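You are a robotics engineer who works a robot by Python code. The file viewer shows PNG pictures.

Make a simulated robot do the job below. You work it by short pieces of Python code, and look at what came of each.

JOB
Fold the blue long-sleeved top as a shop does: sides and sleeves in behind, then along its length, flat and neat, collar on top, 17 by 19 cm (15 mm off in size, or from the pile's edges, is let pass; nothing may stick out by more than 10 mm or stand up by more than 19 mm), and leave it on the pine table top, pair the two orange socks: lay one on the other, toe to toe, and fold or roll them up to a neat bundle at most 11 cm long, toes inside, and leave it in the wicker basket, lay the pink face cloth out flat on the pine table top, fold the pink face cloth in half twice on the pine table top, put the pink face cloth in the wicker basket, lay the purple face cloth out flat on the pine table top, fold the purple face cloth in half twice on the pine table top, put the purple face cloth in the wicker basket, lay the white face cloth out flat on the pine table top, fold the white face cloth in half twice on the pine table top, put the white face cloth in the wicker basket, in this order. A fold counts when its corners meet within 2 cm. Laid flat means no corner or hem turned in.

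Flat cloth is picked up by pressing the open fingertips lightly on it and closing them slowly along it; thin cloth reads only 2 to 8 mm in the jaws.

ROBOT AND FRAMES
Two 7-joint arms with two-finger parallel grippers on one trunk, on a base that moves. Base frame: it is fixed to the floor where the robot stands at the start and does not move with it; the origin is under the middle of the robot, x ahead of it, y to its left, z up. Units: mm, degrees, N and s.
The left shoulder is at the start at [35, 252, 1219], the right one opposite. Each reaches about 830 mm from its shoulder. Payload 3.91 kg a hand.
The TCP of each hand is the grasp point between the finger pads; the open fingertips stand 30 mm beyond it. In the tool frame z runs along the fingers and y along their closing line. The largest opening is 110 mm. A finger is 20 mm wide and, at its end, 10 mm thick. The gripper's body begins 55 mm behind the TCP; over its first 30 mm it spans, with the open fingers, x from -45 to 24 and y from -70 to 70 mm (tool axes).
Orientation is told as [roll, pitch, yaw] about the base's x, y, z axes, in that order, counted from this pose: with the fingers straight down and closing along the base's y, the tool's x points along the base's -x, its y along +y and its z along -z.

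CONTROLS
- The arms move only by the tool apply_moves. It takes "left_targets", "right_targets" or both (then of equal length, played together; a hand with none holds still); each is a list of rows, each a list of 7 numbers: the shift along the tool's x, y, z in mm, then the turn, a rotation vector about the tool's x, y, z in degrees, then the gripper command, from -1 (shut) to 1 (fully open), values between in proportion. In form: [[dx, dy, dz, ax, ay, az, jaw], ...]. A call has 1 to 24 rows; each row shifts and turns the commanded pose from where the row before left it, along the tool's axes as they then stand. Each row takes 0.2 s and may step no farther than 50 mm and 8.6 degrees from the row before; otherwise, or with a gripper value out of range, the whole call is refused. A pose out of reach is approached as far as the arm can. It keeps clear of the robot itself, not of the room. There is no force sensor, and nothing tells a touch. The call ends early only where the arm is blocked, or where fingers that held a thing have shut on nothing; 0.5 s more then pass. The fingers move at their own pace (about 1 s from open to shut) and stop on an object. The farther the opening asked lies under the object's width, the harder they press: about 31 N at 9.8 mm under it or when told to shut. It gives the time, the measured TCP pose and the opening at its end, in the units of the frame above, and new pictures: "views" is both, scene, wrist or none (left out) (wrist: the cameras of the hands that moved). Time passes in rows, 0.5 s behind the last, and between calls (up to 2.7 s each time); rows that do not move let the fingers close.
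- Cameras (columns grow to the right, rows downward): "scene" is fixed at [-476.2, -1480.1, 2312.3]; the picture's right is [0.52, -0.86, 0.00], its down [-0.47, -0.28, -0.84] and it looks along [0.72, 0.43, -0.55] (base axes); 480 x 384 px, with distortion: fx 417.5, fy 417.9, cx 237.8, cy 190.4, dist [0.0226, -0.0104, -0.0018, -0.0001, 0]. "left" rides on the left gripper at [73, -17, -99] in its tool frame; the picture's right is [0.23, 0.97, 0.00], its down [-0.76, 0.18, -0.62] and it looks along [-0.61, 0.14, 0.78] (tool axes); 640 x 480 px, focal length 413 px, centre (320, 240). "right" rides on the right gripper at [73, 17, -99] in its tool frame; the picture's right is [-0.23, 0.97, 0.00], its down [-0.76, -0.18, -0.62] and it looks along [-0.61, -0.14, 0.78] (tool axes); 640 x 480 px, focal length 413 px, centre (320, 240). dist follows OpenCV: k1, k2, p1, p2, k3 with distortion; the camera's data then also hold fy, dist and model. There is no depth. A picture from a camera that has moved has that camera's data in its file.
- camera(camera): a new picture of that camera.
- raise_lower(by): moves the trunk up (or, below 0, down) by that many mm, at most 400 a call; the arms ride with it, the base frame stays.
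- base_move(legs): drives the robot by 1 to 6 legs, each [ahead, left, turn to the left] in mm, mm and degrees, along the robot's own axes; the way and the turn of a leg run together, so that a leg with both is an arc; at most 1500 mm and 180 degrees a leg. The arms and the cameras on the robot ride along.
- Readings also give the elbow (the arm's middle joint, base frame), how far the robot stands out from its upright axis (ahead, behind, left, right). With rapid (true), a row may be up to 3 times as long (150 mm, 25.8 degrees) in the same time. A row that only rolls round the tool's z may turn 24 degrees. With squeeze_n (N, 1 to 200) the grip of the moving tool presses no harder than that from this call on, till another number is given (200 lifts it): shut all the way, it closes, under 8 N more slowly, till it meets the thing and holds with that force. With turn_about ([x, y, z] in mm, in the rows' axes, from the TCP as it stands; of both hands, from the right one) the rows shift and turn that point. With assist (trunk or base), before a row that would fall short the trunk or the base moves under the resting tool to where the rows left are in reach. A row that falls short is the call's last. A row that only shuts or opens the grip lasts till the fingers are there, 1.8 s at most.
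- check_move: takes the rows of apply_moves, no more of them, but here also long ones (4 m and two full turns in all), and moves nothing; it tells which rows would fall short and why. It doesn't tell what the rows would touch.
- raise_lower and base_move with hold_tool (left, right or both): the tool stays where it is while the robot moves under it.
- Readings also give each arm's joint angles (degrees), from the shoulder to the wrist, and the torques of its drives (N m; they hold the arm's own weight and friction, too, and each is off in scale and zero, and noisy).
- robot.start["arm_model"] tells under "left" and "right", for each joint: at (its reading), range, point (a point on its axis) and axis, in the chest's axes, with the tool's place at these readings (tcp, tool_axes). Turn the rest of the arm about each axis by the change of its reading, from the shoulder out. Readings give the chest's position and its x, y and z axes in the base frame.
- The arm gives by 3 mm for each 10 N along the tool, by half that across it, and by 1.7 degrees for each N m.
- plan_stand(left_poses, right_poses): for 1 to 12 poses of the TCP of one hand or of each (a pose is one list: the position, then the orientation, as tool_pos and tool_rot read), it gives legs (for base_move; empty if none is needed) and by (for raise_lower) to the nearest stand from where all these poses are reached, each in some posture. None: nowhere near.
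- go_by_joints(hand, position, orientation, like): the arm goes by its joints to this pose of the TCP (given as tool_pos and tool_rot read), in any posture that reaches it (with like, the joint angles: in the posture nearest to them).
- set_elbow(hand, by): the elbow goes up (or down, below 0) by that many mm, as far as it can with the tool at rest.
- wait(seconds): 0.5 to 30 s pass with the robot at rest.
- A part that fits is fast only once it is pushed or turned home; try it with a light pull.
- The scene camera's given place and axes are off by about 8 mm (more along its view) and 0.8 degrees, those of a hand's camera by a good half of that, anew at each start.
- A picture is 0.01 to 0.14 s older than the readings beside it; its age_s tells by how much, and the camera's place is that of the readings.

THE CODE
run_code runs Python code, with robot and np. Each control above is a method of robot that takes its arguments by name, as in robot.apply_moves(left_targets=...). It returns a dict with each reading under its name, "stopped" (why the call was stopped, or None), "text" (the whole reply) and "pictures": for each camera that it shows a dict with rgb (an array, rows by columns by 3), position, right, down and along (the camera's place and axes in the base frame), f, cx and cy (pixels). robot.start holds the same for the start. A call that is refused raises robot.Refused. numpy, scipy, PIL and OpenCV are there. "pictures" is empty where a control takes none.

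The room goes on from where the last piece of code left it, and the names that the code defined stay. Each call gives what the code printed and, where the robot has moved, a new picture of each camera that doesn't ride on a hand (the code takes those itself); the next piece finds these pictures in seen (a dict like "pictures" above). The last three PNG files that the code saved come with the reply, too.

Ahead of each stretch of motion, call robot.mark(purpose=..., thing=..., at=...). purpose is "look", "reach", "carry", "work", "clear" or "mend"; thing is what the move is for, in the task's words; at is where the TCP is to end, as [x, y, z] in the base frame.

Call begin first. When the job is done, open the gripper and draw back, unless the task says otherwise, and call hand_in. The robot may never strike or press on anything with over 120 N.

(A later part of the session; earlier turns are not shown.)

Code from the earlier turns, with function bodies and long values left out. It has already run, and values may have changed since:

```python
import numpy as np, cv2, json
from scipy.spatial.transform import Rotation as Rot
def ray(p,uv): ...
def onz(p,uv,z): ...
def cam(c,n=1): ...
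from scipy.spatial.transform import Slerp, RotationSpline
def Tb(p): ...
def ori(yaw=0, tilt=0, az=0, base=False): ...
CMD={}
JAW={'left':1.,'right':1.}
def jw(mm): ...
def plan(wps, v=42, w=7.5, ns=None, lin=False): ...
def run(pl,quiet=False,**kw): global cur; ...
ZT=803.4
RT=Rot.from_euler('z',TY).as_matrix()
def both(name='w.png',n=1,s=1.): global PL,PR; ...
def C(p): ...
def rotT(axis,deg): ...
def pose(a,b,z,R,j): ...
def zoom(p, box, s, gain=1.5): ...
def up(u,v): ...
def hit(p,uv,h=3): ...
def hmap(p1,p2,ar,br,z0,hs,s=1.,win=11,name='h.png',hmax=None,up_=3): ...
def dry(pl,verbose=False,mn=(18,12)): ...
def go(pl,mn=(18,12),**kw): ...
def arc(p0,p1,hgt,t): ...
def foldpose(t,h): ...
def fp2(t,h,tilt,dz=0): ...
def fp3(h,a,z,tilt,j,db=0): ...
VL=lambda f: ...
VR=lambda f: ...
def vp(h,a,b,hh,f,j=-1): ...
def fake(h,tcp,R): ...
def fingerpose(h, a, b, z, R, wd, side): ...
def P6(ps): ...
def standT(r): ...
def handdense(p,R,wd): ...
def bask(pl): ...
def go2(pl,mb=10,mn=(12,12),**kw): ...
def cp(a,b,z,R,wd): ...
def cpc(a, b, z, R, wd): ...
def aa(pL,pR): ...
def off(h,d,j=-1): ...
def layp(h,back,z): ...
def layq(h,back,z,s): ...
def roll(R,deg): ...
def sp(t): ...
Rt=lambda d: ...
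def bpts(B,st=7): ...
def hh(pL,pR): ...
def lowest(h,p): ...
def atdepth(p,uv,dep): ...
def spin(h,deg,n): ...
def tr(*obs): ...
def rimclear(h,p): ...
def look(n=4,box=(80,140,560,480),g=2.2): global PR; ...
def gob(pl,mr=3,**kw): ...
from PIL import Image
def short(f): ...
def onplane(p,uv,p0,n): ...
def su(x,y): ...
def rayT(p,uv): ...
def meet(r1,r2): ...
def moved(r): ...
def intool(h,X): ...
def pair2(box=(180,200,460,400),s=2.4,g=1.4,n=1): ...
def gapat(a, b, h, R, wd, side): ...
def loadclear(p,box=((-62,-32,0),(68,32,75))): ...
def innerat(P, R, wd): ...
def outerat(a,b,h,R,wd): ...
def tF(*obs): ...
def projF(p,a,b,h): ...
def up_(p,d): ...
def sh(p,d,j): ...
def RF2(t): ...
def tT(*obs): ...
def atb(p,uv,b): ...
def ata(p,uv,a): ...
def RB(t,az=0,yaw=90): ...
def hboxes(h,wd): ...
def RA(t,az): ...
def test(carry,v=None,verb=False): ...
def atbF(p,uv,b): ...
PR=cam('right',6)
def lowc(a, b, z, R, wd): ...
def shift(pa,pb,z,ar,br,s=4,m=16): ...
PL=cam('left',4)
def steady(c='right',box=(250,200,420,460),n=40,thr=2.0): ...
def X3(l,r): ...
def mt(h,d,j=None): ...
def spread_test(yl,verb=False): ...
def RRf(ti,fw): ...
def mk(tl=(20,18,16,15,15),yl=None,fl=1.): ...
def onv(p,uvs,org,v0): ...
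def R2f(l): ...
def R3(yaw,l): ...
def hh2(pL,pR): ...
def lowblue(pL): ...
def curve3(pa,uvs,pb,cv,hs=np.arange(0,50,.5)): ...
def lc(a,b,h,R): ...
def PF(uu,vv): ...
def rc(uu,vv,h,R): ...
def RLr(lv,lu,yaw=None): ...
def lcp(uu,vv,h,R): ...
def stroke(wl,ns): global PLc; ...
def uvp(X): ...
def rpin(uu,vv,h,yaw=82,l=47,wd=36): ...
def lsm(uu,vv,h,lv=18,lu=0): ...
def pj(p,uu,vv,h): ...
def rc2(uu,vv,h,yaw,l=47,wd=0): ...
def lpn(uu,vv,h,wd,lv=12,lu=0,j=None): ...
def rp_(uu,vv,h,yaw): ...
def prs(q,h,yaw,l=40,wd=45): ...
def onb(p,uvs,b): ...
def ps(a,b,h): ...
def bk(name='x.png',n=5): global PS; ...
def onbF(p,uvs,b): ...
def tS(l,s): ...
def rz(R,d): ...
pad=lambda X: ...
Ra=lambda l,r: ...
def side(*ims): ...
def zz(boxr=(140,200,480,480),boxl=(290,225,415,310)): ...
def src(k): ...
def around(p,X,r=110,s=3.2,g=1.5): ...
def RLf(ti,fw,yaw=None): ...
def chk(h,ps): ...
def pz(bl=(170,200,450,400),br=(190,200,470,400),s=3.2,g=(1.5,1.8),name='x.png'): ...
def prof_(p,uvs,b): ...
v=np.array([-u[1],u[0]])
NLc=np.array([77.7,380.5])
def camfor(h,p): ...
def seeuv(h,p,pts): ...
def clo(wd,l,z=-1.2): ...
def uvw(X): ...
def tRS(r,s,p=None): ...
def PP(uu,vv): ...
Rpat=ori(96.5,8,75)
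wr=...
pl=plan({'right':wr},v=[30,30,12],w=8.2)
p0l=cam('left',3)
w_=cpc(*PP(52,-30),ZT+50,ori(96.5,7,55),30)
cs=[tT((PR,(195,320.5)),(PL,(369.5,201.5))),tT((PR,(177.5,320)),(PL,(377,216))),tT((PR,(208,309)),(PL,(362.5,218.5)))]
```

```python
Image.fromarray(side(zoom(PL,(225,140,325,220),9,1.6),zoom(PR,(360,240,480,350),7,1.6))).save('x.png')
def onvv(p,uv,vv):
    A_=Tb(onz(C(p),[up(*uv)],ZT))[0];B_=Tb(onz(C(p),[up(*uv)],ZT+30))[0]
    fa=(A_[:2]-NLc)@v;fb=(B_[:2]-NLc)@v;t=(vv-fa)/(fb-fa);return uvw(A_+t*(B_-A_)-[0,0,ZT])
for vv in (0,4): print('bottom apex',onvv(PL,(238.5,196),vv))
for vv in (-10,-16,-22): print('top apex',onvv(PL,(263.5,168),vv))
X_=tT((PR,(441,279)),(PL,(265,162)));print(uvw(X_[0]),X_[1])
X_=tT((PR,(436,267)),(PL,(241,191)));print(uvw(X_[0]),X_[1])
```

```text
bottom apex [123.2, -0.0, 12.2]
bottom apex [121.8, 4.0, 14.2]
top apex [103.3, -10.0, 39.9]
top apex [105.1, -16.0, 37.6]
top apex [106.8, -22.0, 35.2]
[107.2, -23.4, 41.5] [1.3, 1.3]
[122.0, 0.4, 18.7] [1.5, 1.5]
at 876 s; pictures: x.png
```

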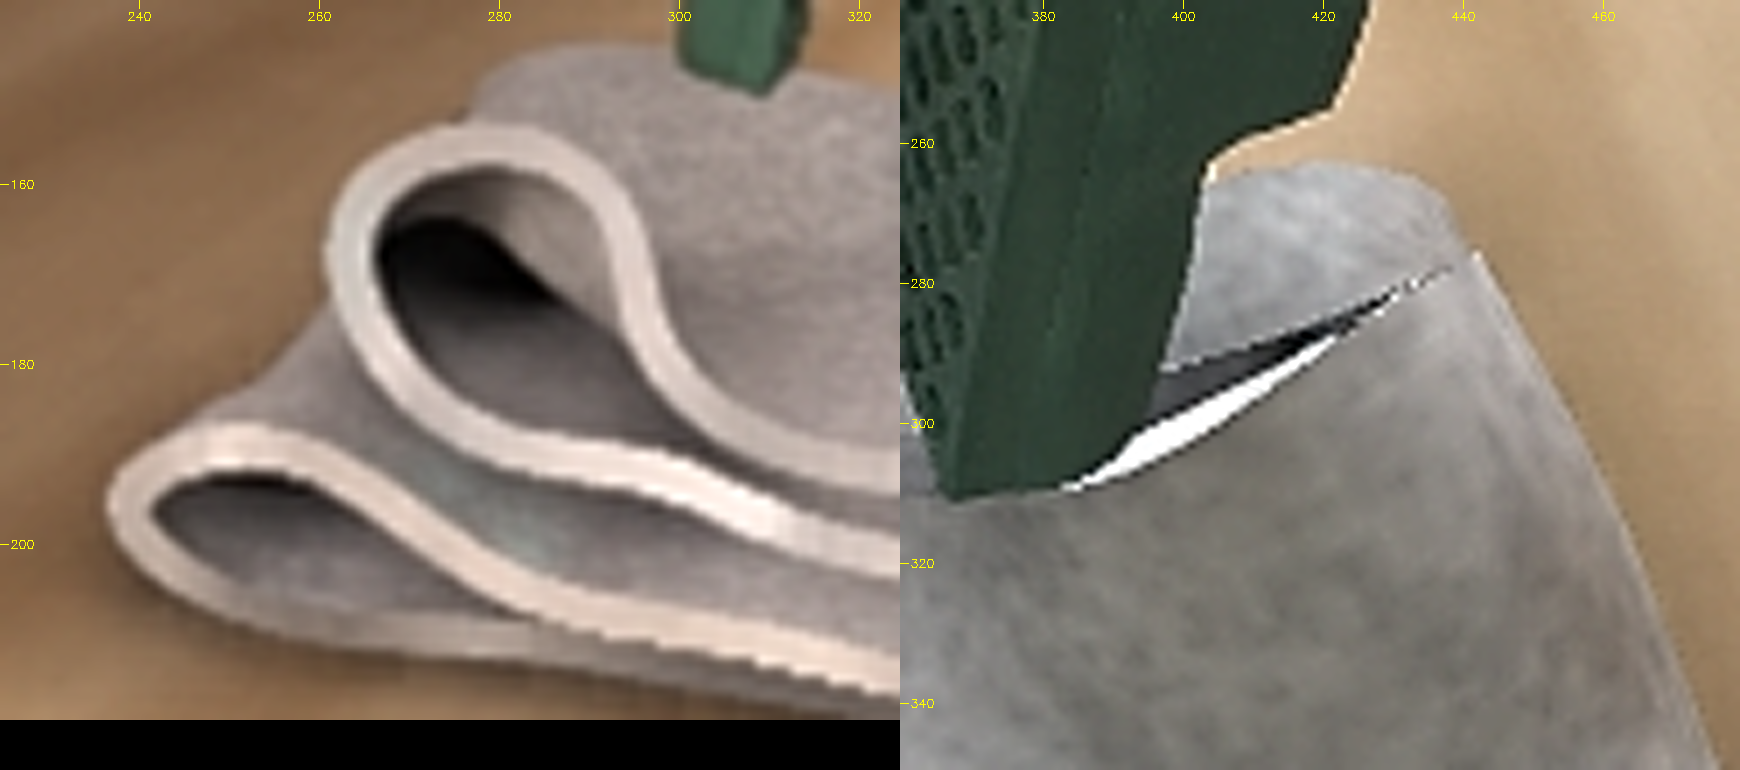

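```python
Rp2=ori(96.5,8,45)
wr=[cpc(*PP(76,-36),ZT+50,Rp2,30),cpc(*PP(80,-27),ZT+28,Rp2,30),cpc(*PP(83,-21),ZT+12,Rp2,30),cpc(*PP(83,-21),ZT+12,Rp2,30)]
robot.mark(purpose='work',thing='white face cloth',at=list(wr[-1][0]))
go(plan({'right':wr},ns=[2,2,2,1]),mn=(12,12));p0l=cam('left',3)
go(plan({'right':[cpc(*PP(82,-23),ZT+30,Rp2,30),cpc(*PP(72,-45),ZT+48,ori(96.5,7,20),30)]},ns=[2,2]),mn=(12,12))
both('w.png',6)
Image.fromarray(side(zoom(p0l,(220,125,410,245),4.5,1.6),zoom(PL,(220,125,410,245),4.5,1.6))).save('x.png')
```

```text
right min clear shelf/upper/table/wall [128. 341.  90. 377.] ikerr 0.2 q_end [  84.   29. -116.  112.   59.  -60.   -2.] elb [ 541. -694. 1176.]
rows 7 room 90 arm-arm 204.0 192.0 at 6 | every row is in reach | OK
t 877.2 stopped None
  left tip(T) [ 71.5 598.6 893.9] dev [ 1.2 -1.4  0.5] 0.7 w 90.0 elb(T) [  23.  973. 1187.] q [80, 56, -108, 137, 60, -54, 1] tq [12.3, 1.3, 5.6, 4.5, 0.0, 0.4, 0.1]
  right tip(T) [162.2 368.5 819. ] dev [-0.3 -0.4  0.3] 0.3 w 30.3 elb(T) [ 119.   72. 1174.] q [84, 29, -116, 112, 59, -61, -2] tq [16.2, 0.9, 7.3, 2.5, -0.2, 0.3, -0.0]
right min clear shelf/upper/table/wall [127. 342.  90. 377.] ikerr 0.3 q_end [  88.   32. -116.  119.   60.  -66.   -1.] elb [ 540. -714. 1199.]
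rows 4 room 99 arm-arm 192.0 193.0 at 0 | every row is in reach | OK
t 878.5 stopped None
  left tip(T) [ 71.5 598.6 893.8] dev [ 1.2 -1.4  0.4] 0.7 w 90.0 elb(T) [  23.  973. 1187.] q [80, 56, -108, 137, 60, -54, 1] tq [12.3, 1.0, 5.6, 4.7, -0.0, 0.3, 0.1]
  right tip(T) [153.7 343.6 854.6] dev [-0.5 -0.4  0.2] 0.2 w 30.3 elb(T) [ 117.   55. 1201.] q [89, 32, -116, 119, 60, -66, 0] tq [17.5, 1.2, 6.7, 2.5, -0.1, 0.0, -0.1]
at 878 s; pictures: scene, w.png, x.png
```

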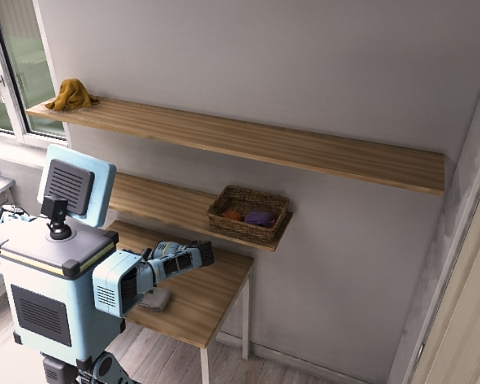

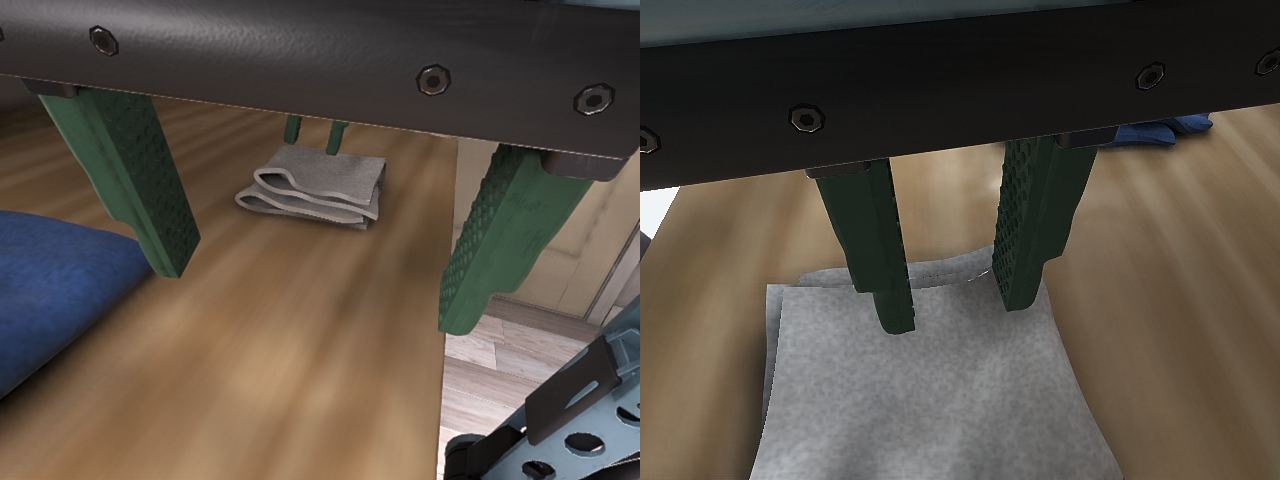

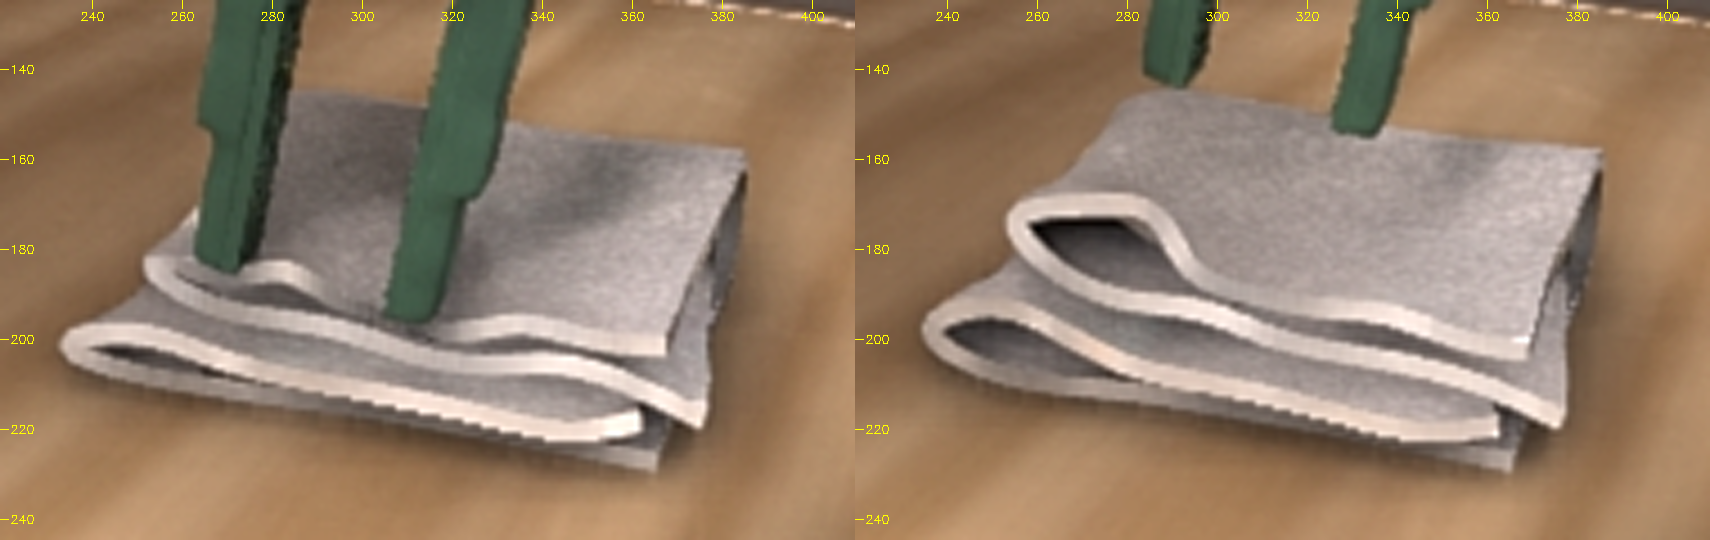

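```python
Rp3=ori(96.5,4,6.5)
wr=[cpc(*PP(56,-98),ZT+44,Rp3,62),cpc(*PP(54,-106),ZT+26,Rp3,62),cpc(*PP(54,-104),ZT+20,Rp3,62),cpc(*PP(54,-94),ZT+17.5,Rp3,62)]
robot.mark(purpose='work',thing='white face cloth',at=list(wr[-1][0]))
go(plan({'right':wr},ns=[3,2,1,3]),mn=(12,12));both('w.png',5)
Image.fromarray(side(zoom(PL,(220,125,410,245),4.5,1.6),zoom(PR,(100,150,520,430),2.2,1.5))).save('x.png')
```

```text
right min clear shelf/upper/table/wall [132. 339. 100. 387.] ikerr 0.2 q_end [  87.   38. -120.  119.   59.  -63.   -5.] elb [ 526. -746. 1194.]
rows 9 room 100 arm-arm 213.0 235.0 at 0 | every row is in reach | OK
t 880.8 stopped None
  left tip(T) [ 71.4 598.6 893.6] dev [ 1.1 -1.3  0.2] 0.7 w 90.0 elb(T) [  23.  973. 1187.] q [80, 56, -108, 137, 60, -54, 1] tq [12.6, 1.2, 5.6, 4.8, -0.0, 0.3, 0.1]
  right tip(T) [141.7 292.8 823.6] dev [-0.3 -0.4 -0. ] 0.1 w 62.1 elb(T) [  97.   23. 1194.] q [88, 38, -120, 119, 59, -63, -5] tq [16.3, 1.2, 6.4, 3.1, -0.1, -0.0, -0.0]
at 881 s; pictures: scene, w.png, x.png
```

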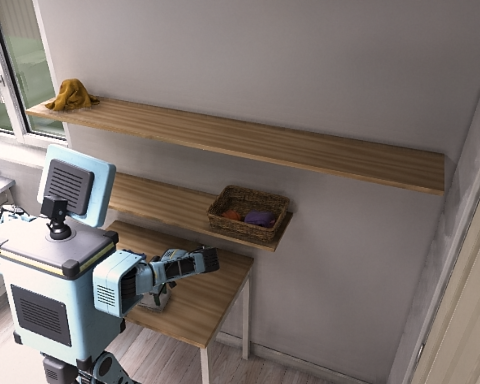

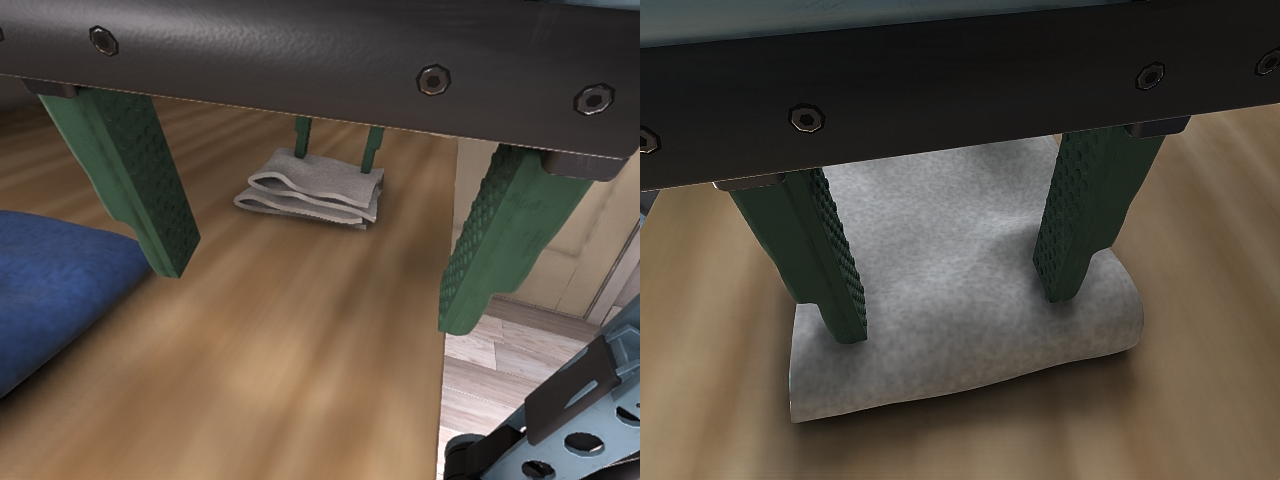

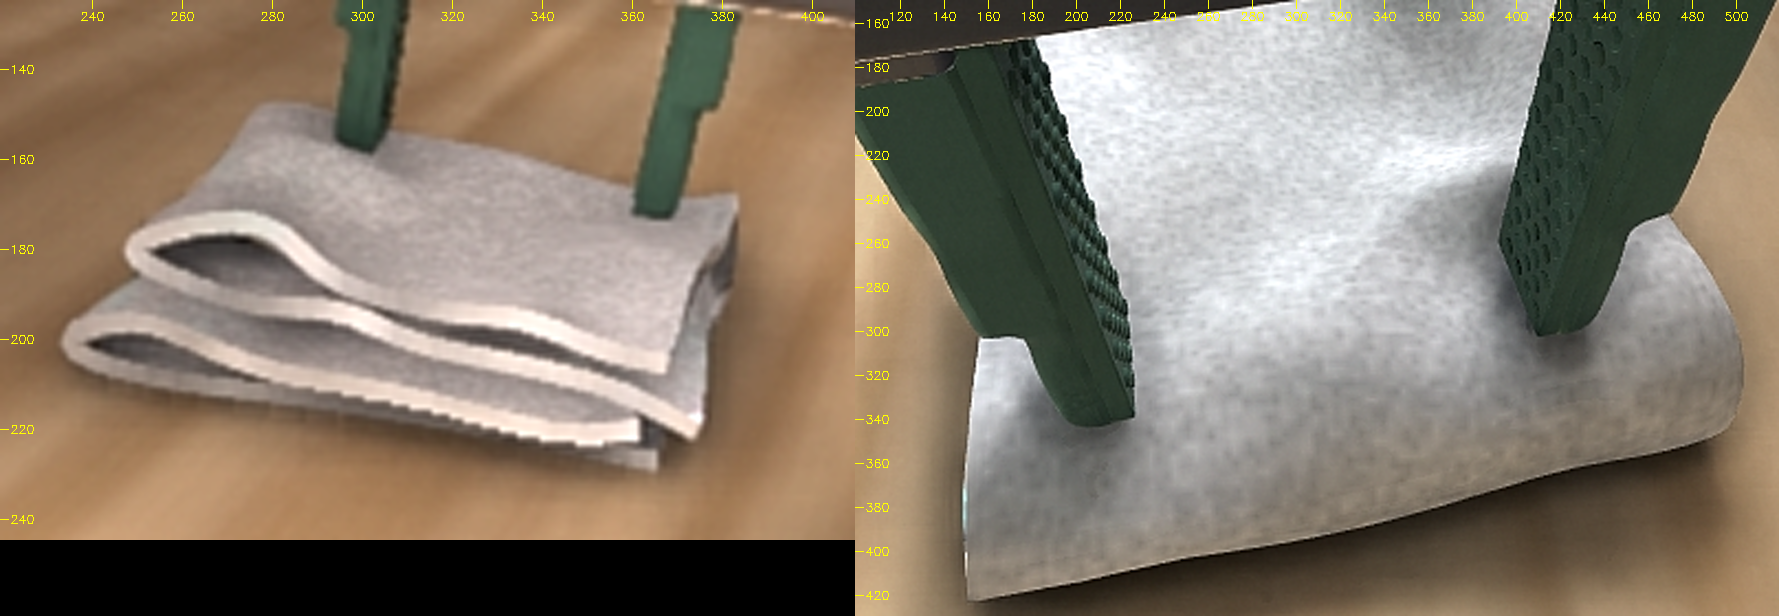

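```python
wr=[cpc(*PP(54,-93),ZT+11,Rp3,62),cpc(*PP(54,-93),ZT+11,Rp3,62),cpc(*PP(56,-90),ZT+30,Rp3,62),cpc(*PP(68,-56),ZT+44,ori(96.5,7,20),30)]
go(plan({'right':wr},ns=[2,1,2,3]),mn=(12,12));both('w.png',6)
Image.fromarray(side(zoom(PL,(220,125,410,245),4.5,1.6),zoom(PR,(100,200,520,480),2.2,1.5))).save('x.png')
```

```text
right min clear shelf/upper/table/wall [136. 342.  94. 389.] ikerr 0.2 q_end [  89.   34. -117.  120.   59.  -65.   -1.] elb [ 537. -723. 1201.]
rows 8 room 94 arm-arm 256.0 224.0 at 8 | every row is in reach | OK
t 882.8 stopped None
  left tip(T) [ 71.7 599.1 893.7] dev [ 1.4 -0.9  0.3] 0.7 w 90.0 elb(T) [  23.  973. 1187.] q [80, 56, -108, 137, 60, -54, 1] tq [12.4, 1.3, 5.6, 4.6, 0.0, 0.4, 0.1]
  right tip(T) [151.2 332.5 850.6] dev [-0.3 -0.1  0.2] 0.1 w 30.3 elb(T) [ 110.   43. 1199.] q [88, 34, -116, 120, 59, -65, -1] tq [16.0, 1.4, 6.9, 2.9, -0.3, 0.1, -0.0]
at 883 s; pictures: scene, w.png, x.png
```

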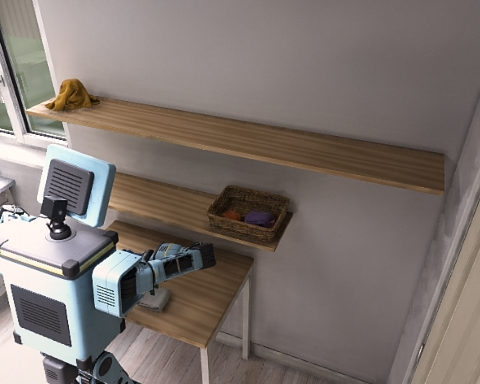

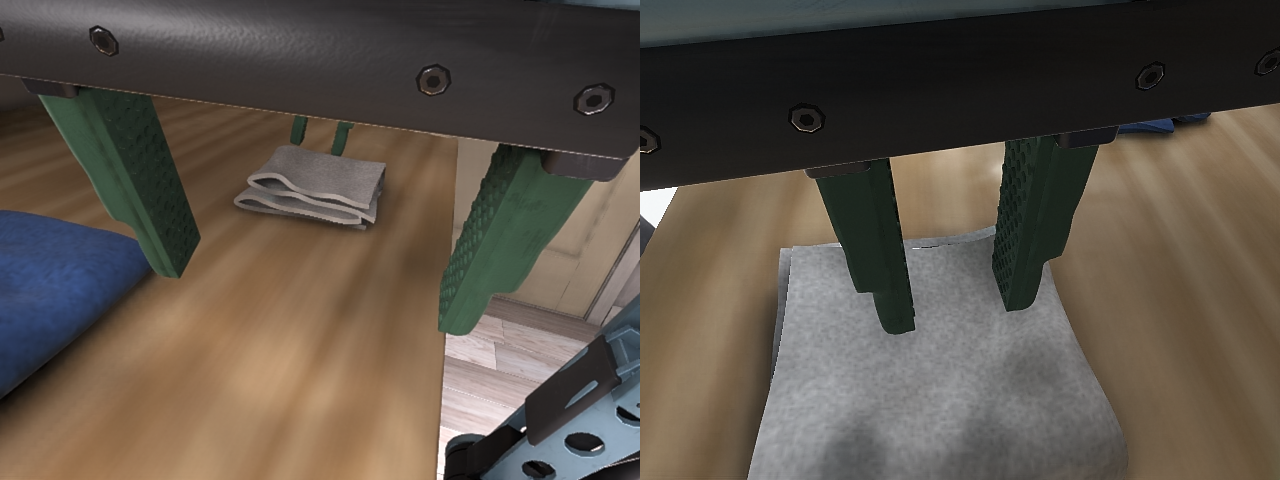

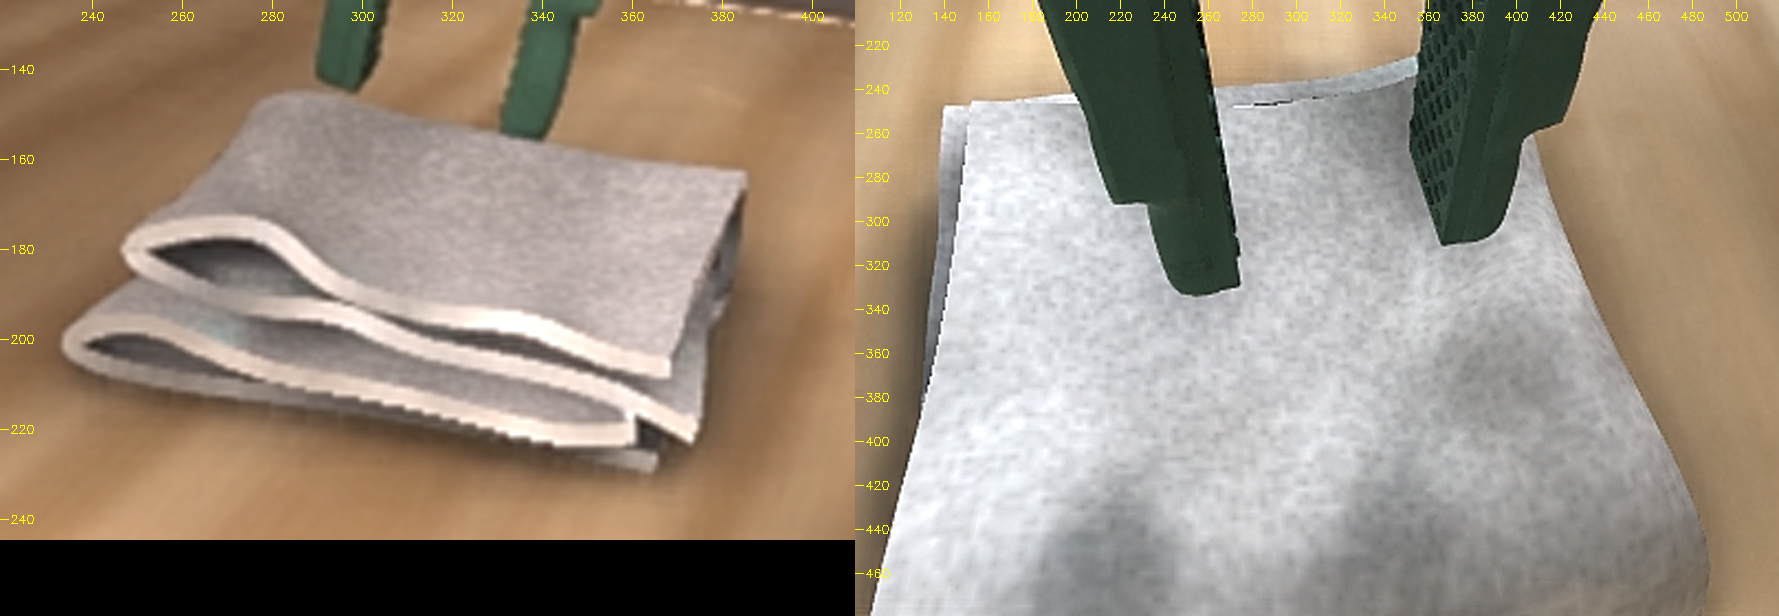

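```python
for nm,r_,l_ in [('NR',(152,246),(368.5,206)),('FR',(140,248),(374,219.5))]:
    X_=tT((PR,r_),(PL,l_));print(nm,uvw(X_[0]),X_[1])
print('FL',onvv(PL,(361,220.5),1),'NL',onvv(PL,(365.5,227),-1),'apex top',onvv(PL,(249,180),-10),'apex bottom',onvv(PL,(235,201),3))
print('near edge',[uvw(hit(PR,[uv],h_)[0]) for uv,h_ in [((146,310),19),((135,310),13),((130,385),21),((108,478),24)]])
# slide: rotate by -6.5 and put NL at (-35,252)
NL2=np.array([-35.,252.]);cu,cv=72,-56
P0=PP(cu,cv);P1=NL2+[cu,cv]
sl=lambda f_,h_=11.5: cpc(*(P0+(P1-P0)*f_),ZT+h_,ori(96.5-6.5*f_,7+3*f_,20-20*f_),30)
Rg=ori(94,75,4)
ws=[sl(0),sl(.06),sl(.5),sl(.94),sl(1)]
seq=[cpc(P1[0]-6,P1[1]+1,ZT+42,ori(91,22,1),36),gapat(-20,202,48,ori(93,48,3),48,1),gapat(-62,203,34,ori(94,68,4),56,1),gapat(-70,203,-4,Rg,58,1),gapat(-58,203,-30,Rg,66,1),gapat(-22,203,-34,Rg,72,1),gapat(-6.5,203,-31,Rg,70,1),gapat(-6,203,-2,Rg,38,1)]
dry(plan({'right':ws+seq},v=25),mn=(5,12))
```

```text
NR [5.2, -3.7, 23.4] [2.3, 2.3]
FR [-1.8, 3.4, 14.6] [2.2, 2.2]
FL [7.2, 1.0, 10.6] NL [2.1, -1.0, 3.9] apex top [117.0, -10.0, 25.6] apex bottom [125.7, 3.0, 7.8]
near edge [[5.7, -34.3], [-0.1, -29.7], [2.1, -66.0], [-1.4, -95.5]]
right min clear shelf/upper/table/wall [136. 344.  88. 385.] ikerr 55.2 q_end [  38.   49. -136.  118.  -70. -106.   35.] elb [ 365. -822. 1046.]
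rows 22 room 88 arm-arm 224.0 222.0 at 1 | right hand would fall short: row 10, 11, 12, 13, 14, 15, 16, 17, 18 (row 10: joint 4 at its end (1 is at the shoulder); short by 11.0 mm and 3.0 degrees; another posture of the arm reaches the last pose; with assist the robot looks for a place from which the rows are in reach) | NOT OK
at 883 s; pictures: scene
```

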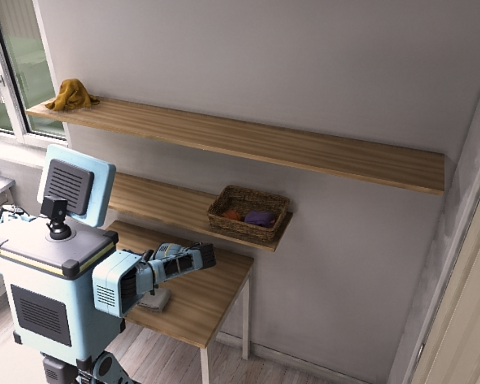

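```python
def prs(q,h,yaw,l=40,wd=45):
    k=wd/2+8;qq=np.array(q)+k*np.cos(np.radians(l))*np.array([np.cos(np.radians(yaw-90)),np.sin(np.radians(yaw-90))])
    return pose(*qq,ZT+h+k*np.sin(np.radians(l)),R3(yaw,l),jw(wd))
cu,cv=62,-58
for b_ in (252,242):
  NL2=np.array([-35.,b_]);P0=PP(cu,cv);P1=NL2+[cu,cv]
  for l0,l1 in [(25,40),(30,45)]:
    sl=lambda f_,h_=12: prs(P0+(P1-P0)*f_,h_,96.5-6.5*f_,l0+(l1-l0)*f_,40)
    ws=[sl(0),sl(.06),sl(.5),sl(.94),sl(1)]
    bc=b_-49
    seq=[gapat(P1[0]-4,P1[1]+2,38,ori(91,l1+8,1),46,1),gapat(-52,bc,36,ori(94,67,4),56,1),gapat(-66,bc,-2,Rg,58,1),gapat(-56,bc,-30,Rg,66,1),gapat(-22,bc,-34,Rg,72,1),gapat(-6.5,bc,-31,Rg,70,1),gapat(-6,bc,-2,Rg,38,1)]
    print(b_,l0,l1);dry(plan({'right':ws+seq},v=28),mn=(5,12))
```

```text
252 25 40
right min clear shelf/upper/table/wall [136. 344.  59. 389.] ikerr 0.2 q_end [  41.   47. -139.  118.  -69. -109.   36.] elb [ 375. -815. 1045.]
rows 19 room 59 arm-arm 224.0 220.0 at 2 | every row is in reach | OK
252 30 45
right min clear shelf/upper/table/wall [136. 344.  53. 389.] ikerr 0.3 q_end [  41.   47. -140.  118.  -68. -109.   37.] elb [ 378. -812. 1044.]
rows 19 room 53 arm-arm 224.0 220.0 at 3 | every row is in reach | OK
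242 25 40
right min clear shelf/upper/table/wall [136. 344.  59. 389.] ikerr 0.3 q_end [  41.   49. -139.  117.  -69. -107.   37.] elb [ 372. -823. 1051.]
rows 19 room 59 arm-arm 224.0 220.0 at 2 | every row is in reach | OK
242 30 45
right min clear shelf/upper/table/wall [136. 344.  53. 389.] ikerr 0.0 q_end [  41.   49. -140.  117.  -69. -108.   38.] elb [ 375. -821. 1051.]
rows 20 room 53 arm-arm 224.0 220.0 at 3 | every row is in reach | OK
at 883 s; pictures: scene
```

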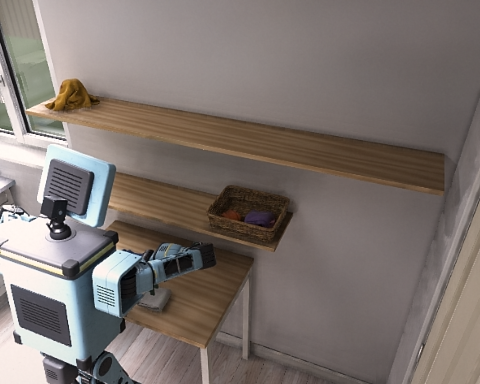

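```python
NL2=np.array([-35.,252.]);P0=PP(cu,cv);P1=NL2+[cu,cv]
sl=lambda f_,h_=12: prs(P0+(P1-P0)*f_,h_,96.5-6.5*f_,33+7*f_,40)
robot.mark(purpose='reach',thing='white face cloth',at=list(sl(0)[0]))
go(plan({'right':[prs(P0+[-2,0],30,96.5,26,38),sl(0)]},ns=[3,2]),mn=(12,12))
Lv=pose(52,520,ZT+92,ori(-97,24,-97),jw(90));print(seeuv('left',Lv,[(-35,252,ZT+10),(0,252,ZT-20),(87,252,ZT+10),(-70,203,ZT)]))
Lc=(CMD['left'][0],CMD['left'][1],JAW['left'])
def lerp(p,q,f): return (p[0]+(q[0]-p[0])*f,Slerp([0,1],Rot.from_matrix([p[1],q[1]]))(f).as_matrix(),p[2]+(q[2]-p[2])*f)
fs=(.07,.5,.9,.98)
robot.mark(purpose='carry',thing='white face cloth',at=list(sl(1)[0]))
go(plan({'right':[sl(f_) for f_ in fs],'left':[lerp(Lc,Lv,f_) for f_ in (.07,.5,.9,1)]},ns=[2,4,4,2]),mn=(12,12));both('w.png',4)
Image.fromarray(side(zoom(PL,(220,125,440,265),4,1.6),zoom(PR,(0,150,440,480),2,1.5))).save('x.png')
```

```text
right min clear shelf/upper/table/wall [136. 344.  60. 389.] ikerr 0.2 q_end [  79.   33. -123.  125.   16.  -75.   19.] elb [ 523. -723. 1152.]
rows 5 room 60 arm-arm 224.0 219.0 at 5 | every row is in reach | OK
t 884.6 stopped None
  left tip(T) [ 71.5 598.8 893.7] dev [ 1.2 -1.1  0.3] 0.7 w 90.0 elb(T) [  23.  973. 1187.] q [80, 56, -108, 137, 60, -54, 1] tq [12.1, 1.1, 5.6, 4.6, -0.0, 0.3, 0.1]
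  right tip(T) [168.7 332.7 831.2] dev [-0.4  0.2  0.6] 0.1 w 41.1 elb(T) [  98.   46. 1152.] q [79, 33, -122, 125, 16, -75, 19] tq [13.2, 1.2, 5.5, 3.5, -0.2, -0.2, -0.0]
[[420, 220], [381, 241], [302, 205], [444, 213]]
left min clear shelf/upper/table/wall [174. 390. 158. 459.] ikerr 0.2 q_end [  79.   41. -107.  134.   59.  -56.    1.] elb [ 378.  128. 1165.]
right min clear shelf/upper/table/wall [155. 392.  55. 408.] ikerr 0.2 q_end [  68.   59. -137.  141.  -21.  -83.   26.] elb [ 420. -854. 1146.]
rows 12 room 55 arm-arm 219.0 220.0 at 0 | every row is in reach | OK
t 887.3 stopped None
  left tip(T) [ 53.9 519.3 895.2] dev [ 1.7 -0.8 -0.1] 0.6 w 90.0 elb(T) [  80.  908. 1164.] q [79, 41, -107, 134, 58, -56, 2] tq [13.8, -0.1, 6.1, 4.4, -0.0, 0.4, 0.1]
  right tip(T) [ 50.7 197.1 834.1] dev [-0.2  0.3  0.7] 0.3 w 40.8 elb(T) [ -59.  -80. 1136.] q [57, 64, -124, 141, -22, -80, 20] tq [6.4, 7.3, 2.0, 4.9, -0.3, -0.2, -0.0]
at 887 s; pictures: scene, w.png, x.png
```

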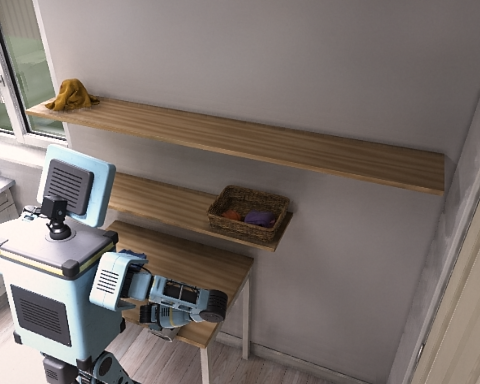

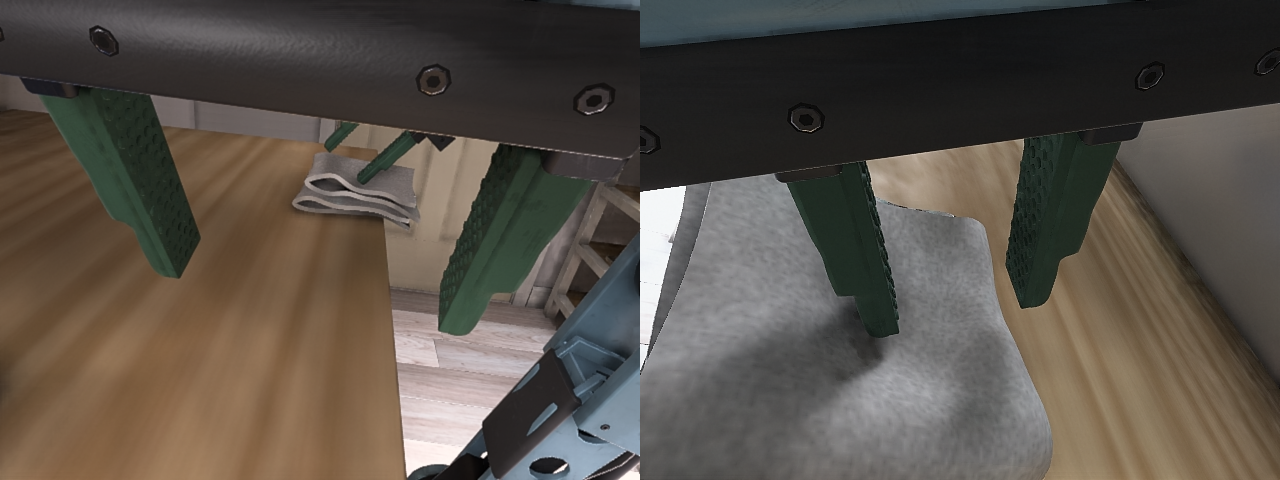

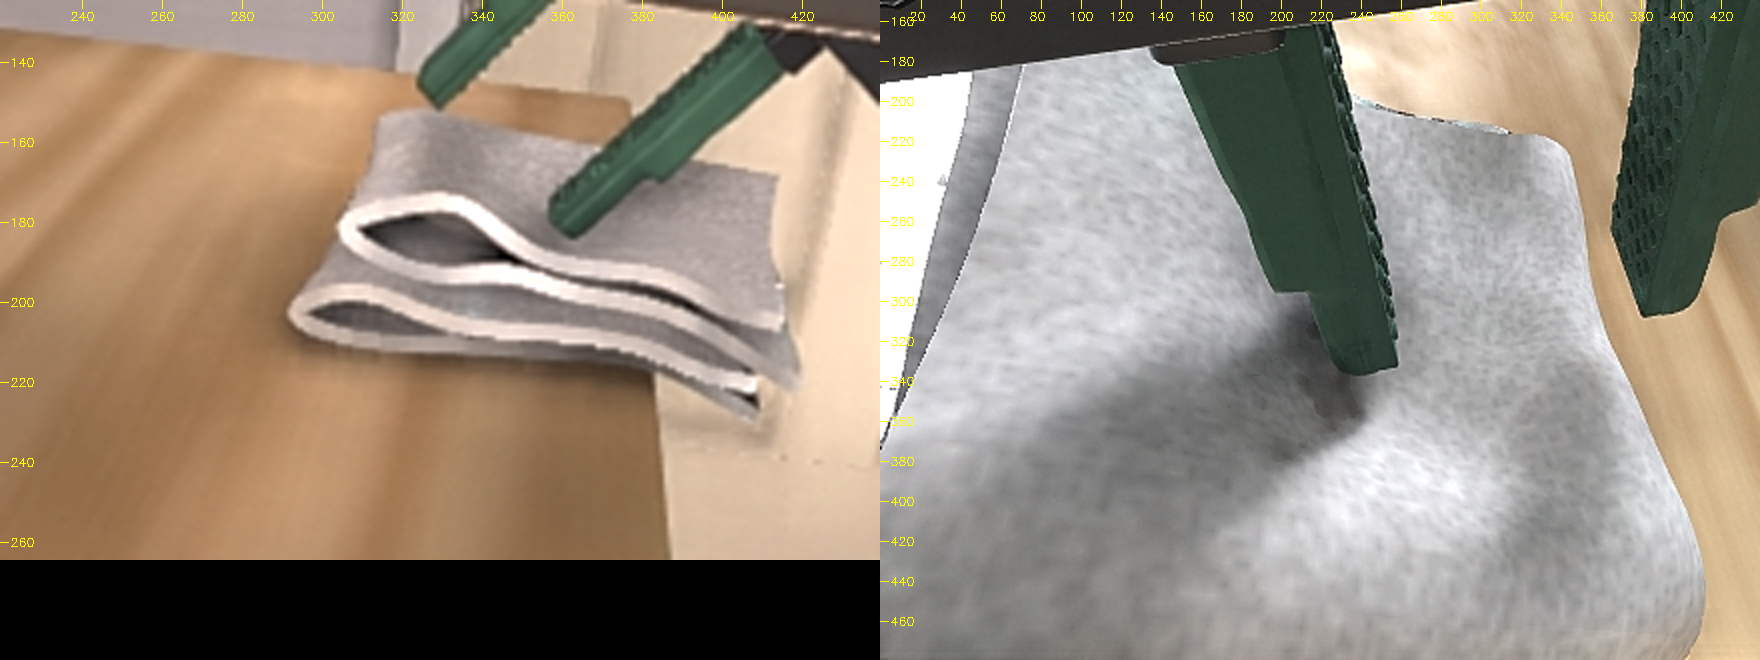

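```python
print('L1,L2,L3,L4 corners',onb(PL,[(409,228),(408.5,220.5),(419,220),(415,205)],254),'edge',hit(PL,[(383,218),(376,150),(387,260)],0).tolist())
print('apex',onb(PL,[(292,203)],256),'spine near',onb(PL,[(414,169)],145))
print(hit(PR,[(45,190),(25,290)],10).tolist(),hit(PR,[(72,183),(40,280),(3,368)],19).tolist(),hit(PR,[(340,222),(360,310),(410,440)],20).tolist())
```

```text
L1,L2,L3,L4 corners [[-27.0, 254.0, -5.0], [-25.0, 254.0, 3.0], [-36.0, 254.0, 5.0], [-28.0, 254.0, 21.0]] edge [[0.1, 248.6], [-0.5, -13.2], [0.5, 335.0]]
apex [[95.0, 256.0, 8.0]] spine near [[-39.0, 145.0, 24.0]]
[[-31.4, 231.2], [-29.9, 194.6]] [[-26.0, 228.5], [-28.4, 192.2], [-31.2, 169.3]] [[97.2, 260.7], [90.4, 205.7], [95.2, 151.7]]
at 887 s; pictures: none, as the robot has not moved
```

```python
Pn=P0+(P1-P0)*.98+[-6,0];bc=205
seq=[prs(Pn,12,90.3,41,40),gapat(Pn[0]-4,Pn[1]+2,38,ori(91,48,1),46,1),gapat(-50,bc-1,36,ori(94,67,4),56,1),gapat(-62,bc,-2,Rg,58,1)]
pl=plan({'right':seq},ns=[2,2,3,2])
robot.mark(purpose='reach',thing='white face cloth',at=list(gapat(-5.5,bc,-0.5,Rg,10,1)[0]))
go(pl,mn=(12,12));both('w.png',4)
Image.fromarray(side(zoom(PL,(280,130,460,270),4.5,1.6),zoom(PR,(200,180,520,460),2.3,1.5))).save('x.png')
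```

```text
right min clear shelf/upper/table/wall [311. 496.  76. 529.] ikerr 0.1 q_end [  26.   51. -131.  118.  -79. -108.   31.] elb [ 320. -836. 1037.]
rows 9 room 78 arm-arm 271.0 272.0 at 0 | every row is in reach | OK
t 889.6 stopped None
  left tip(T) [ 54.2 519.4 895.3] dev [ 1.9 -0.8 -0. ] 0.7 w 90.0 elb(T) [  80.  908. 1163.] q [79, 41, -106, 134, 58, -57, 2] tq [13.3, -0.1, 5.8, 4.4, -0.0, 0.4, 0.1]
  right tip(T) [-55.1 205.1 829.6] dev [-0.6 -0.5  0.2] 0.1 w 58.8 elb(T) [-160.  -51. 1047.] q [15, 56, -116, 118, -84, -99, 30] tq [0.9, 9.1, -1.0, 6.0, -0.8, -0.4, -0.1]
at 890 s; pictures: scene, w.png, x.png
```

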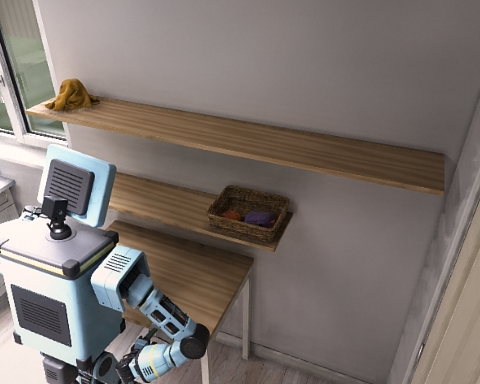

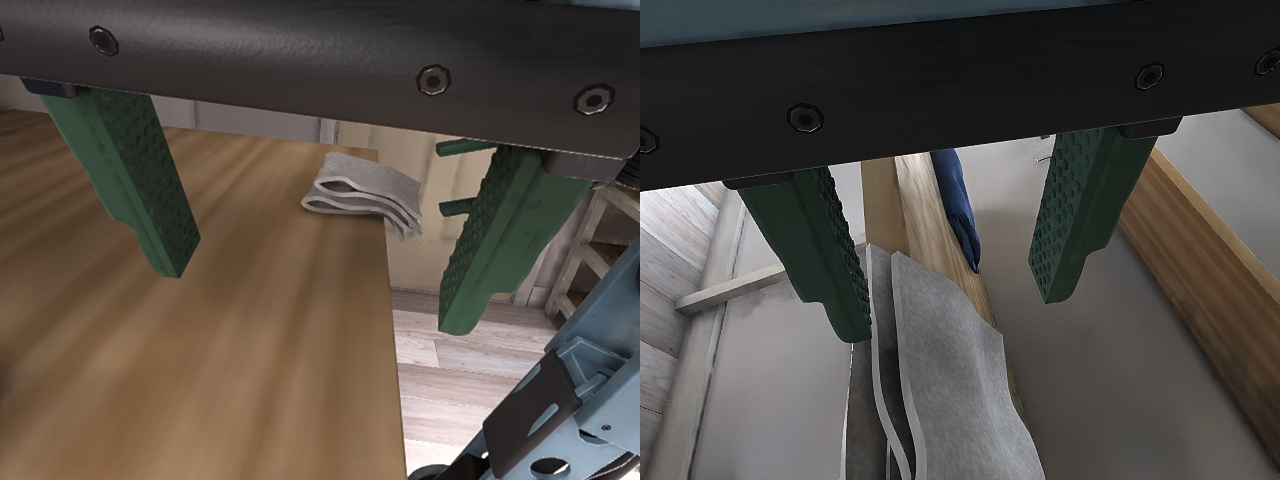

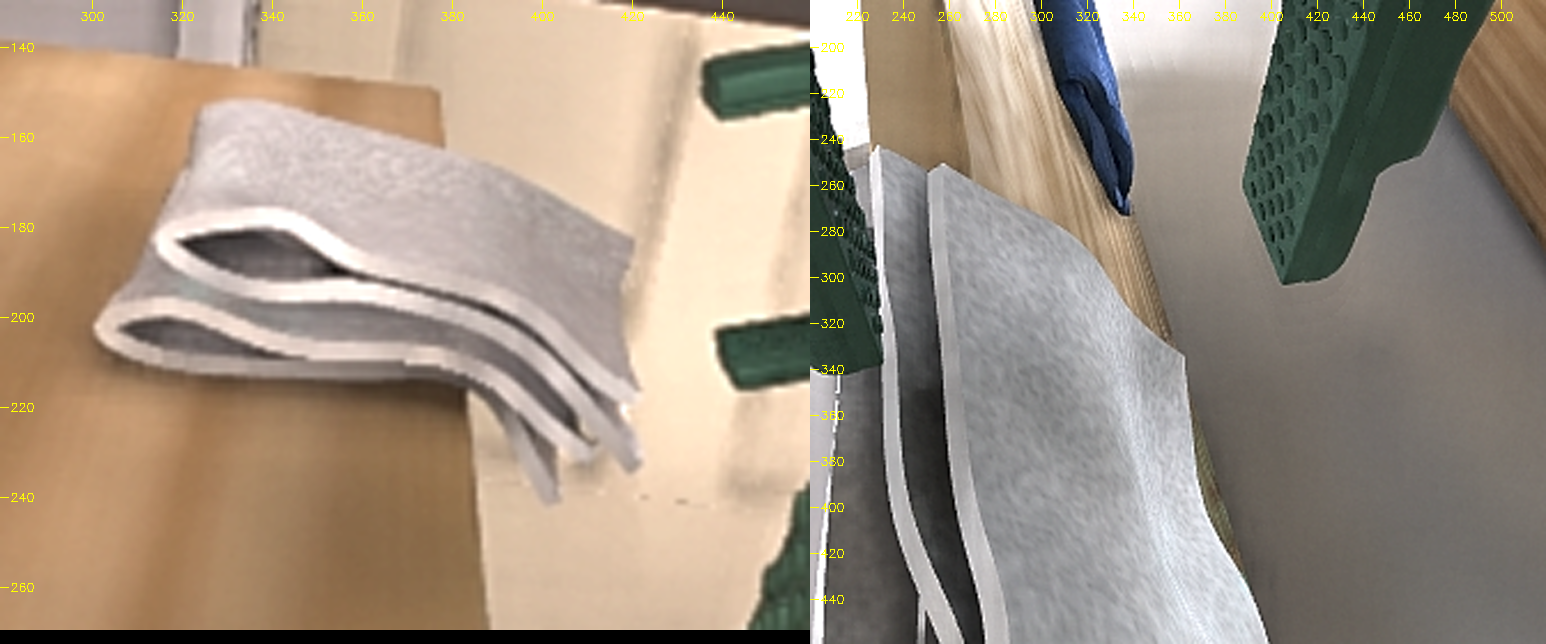

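```python
print(onb(PL,[(402,241),(411,231),(421,233),(420,218),(386,214)],254))
def ona(p,uvs,a_):
    out=[]
    q=C(p);o=Tb(q['position'])
    for uv in uvs:
        d=(ray(q,[up(*uv)])@RT)[0];out.append((o+d*(a_-o[0])/d[0]-[0,0,ZT]).round().tolist())
    return out
for a_ in (-24,-30,-36): print(a_,ona(PR,[(211,343),(207,400),(202,470)],a_),ona(PR,[(232,343),(256,343)],a_-6))
print(tT((PR,(229,244)),(PL,(421,233))),tT((PR,(255,253)),(PL,(420,218))))
print('table edge',[ona(PR,[uv],0) for uv in [(222,200),(257,200),(265,245)]])
```

```text
[[-23.0, 254.0, -21.0], [-30.0, 254.0, -8.0], [-40.0, 254.0, -9.0], [-36.0, 254.0, 7.0], [-1.0, 254.0, 7.0]]
-24 [[-24.0, 220.0, -27.0], [-24.0, 195.0, -29.0], [-24.0, 169.0, -31.0]] [[-30.0, 212.0, -14.0], [-30.0, 209.0, -4.0]]
-30 [[-30.0, 216.0, -24.0], [-30.0, 192.0, -26.0], [-30.0, 168.0, -28.0]] [[-36.0, 209.0, -12.0], [-36.0, 205.0, -2.0]]
-36 [[-36.0, 212.0, -21.0], [-36.0, 189.0, -23.0], [-36.0, 166.0, -25.0]] [[-42.0, 205.0, -9.0], [-42.0, 202.0, 0.0]]
(array([-39.7, 257.8,  -8. ]), [0.6, 0.6]) (array([-37.7, 248.3,   3.9]), [1.1, 1.1])
table edge [[[0.0, 340.0, -27.0]], [[0.0, 328.0, -3.0]], [[0.0, 288.0, -2.0]]]
at 890 s; pictures: none, as the robot has not moved
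```

```python
Rg8=ori(94,80,4)
seq=[gapat(-58,bc,-32,Rg8,72,1),gapat(-34,bc,-41,Rg8,78,1),gapat(-8,bc,-38,Rg8,76,1),gapat(-8,bc,-28,Rg8,66,1),gapat(-13,bc,-15,Rg8,54,1),gapat(-13,bc,-5,ori(94,78,4),44,1),gapat(-6,bc,-2,ori(94,76,4),38,1)]
pl=plan({'right':seq},ns=[2,1.5,1.5,1,2,1.5,1.5])
go(pl,mn=(12,12));both('w.png',4)
Image.fromarray(side(zoom(PL,(280,130,460,270),4.5,1.6),zoom(PR,(200,180,520,460),2.3,1.5))).save('x.png')
```

```text
right min clear shelf/upper/table/wall [398. 509.  84. 595.] ikerr 0.2 q_end [  21.   56. -114.  117.  -79.  -94.   32.] elb [ 305. -854. 1050.]
rows 11 room 84 arm-arm 297.0 280.0 at 11 | every row is in reach | OK
t 892.2 stopped None
  left tip(T) [ 54.2 519.4 895.1] dev [ 1.9 -0.8 -0.2] 0.7 w 90.0 elb(T) [  80.  908. 1163.] q [79, 41, -106, 134, 58, -57, 2] tq [13.9, 0.4, 5.9, 4.7, -0.0, 0.4, 0.1]
  right tip(T) [ -1.8 205.7 819.3] dev [-0.4  0.4 -0.6] 0.2 w 37.8 elb(T) [-144.  -51. 1049.] q [19, 56, -111, 116, -80, -93, 31] tq [2.3, 7.8, 0.5, 6.1, -0.8, -0.5, -0.1]
at 892 s; pictures: scene, w.png, x.png
```

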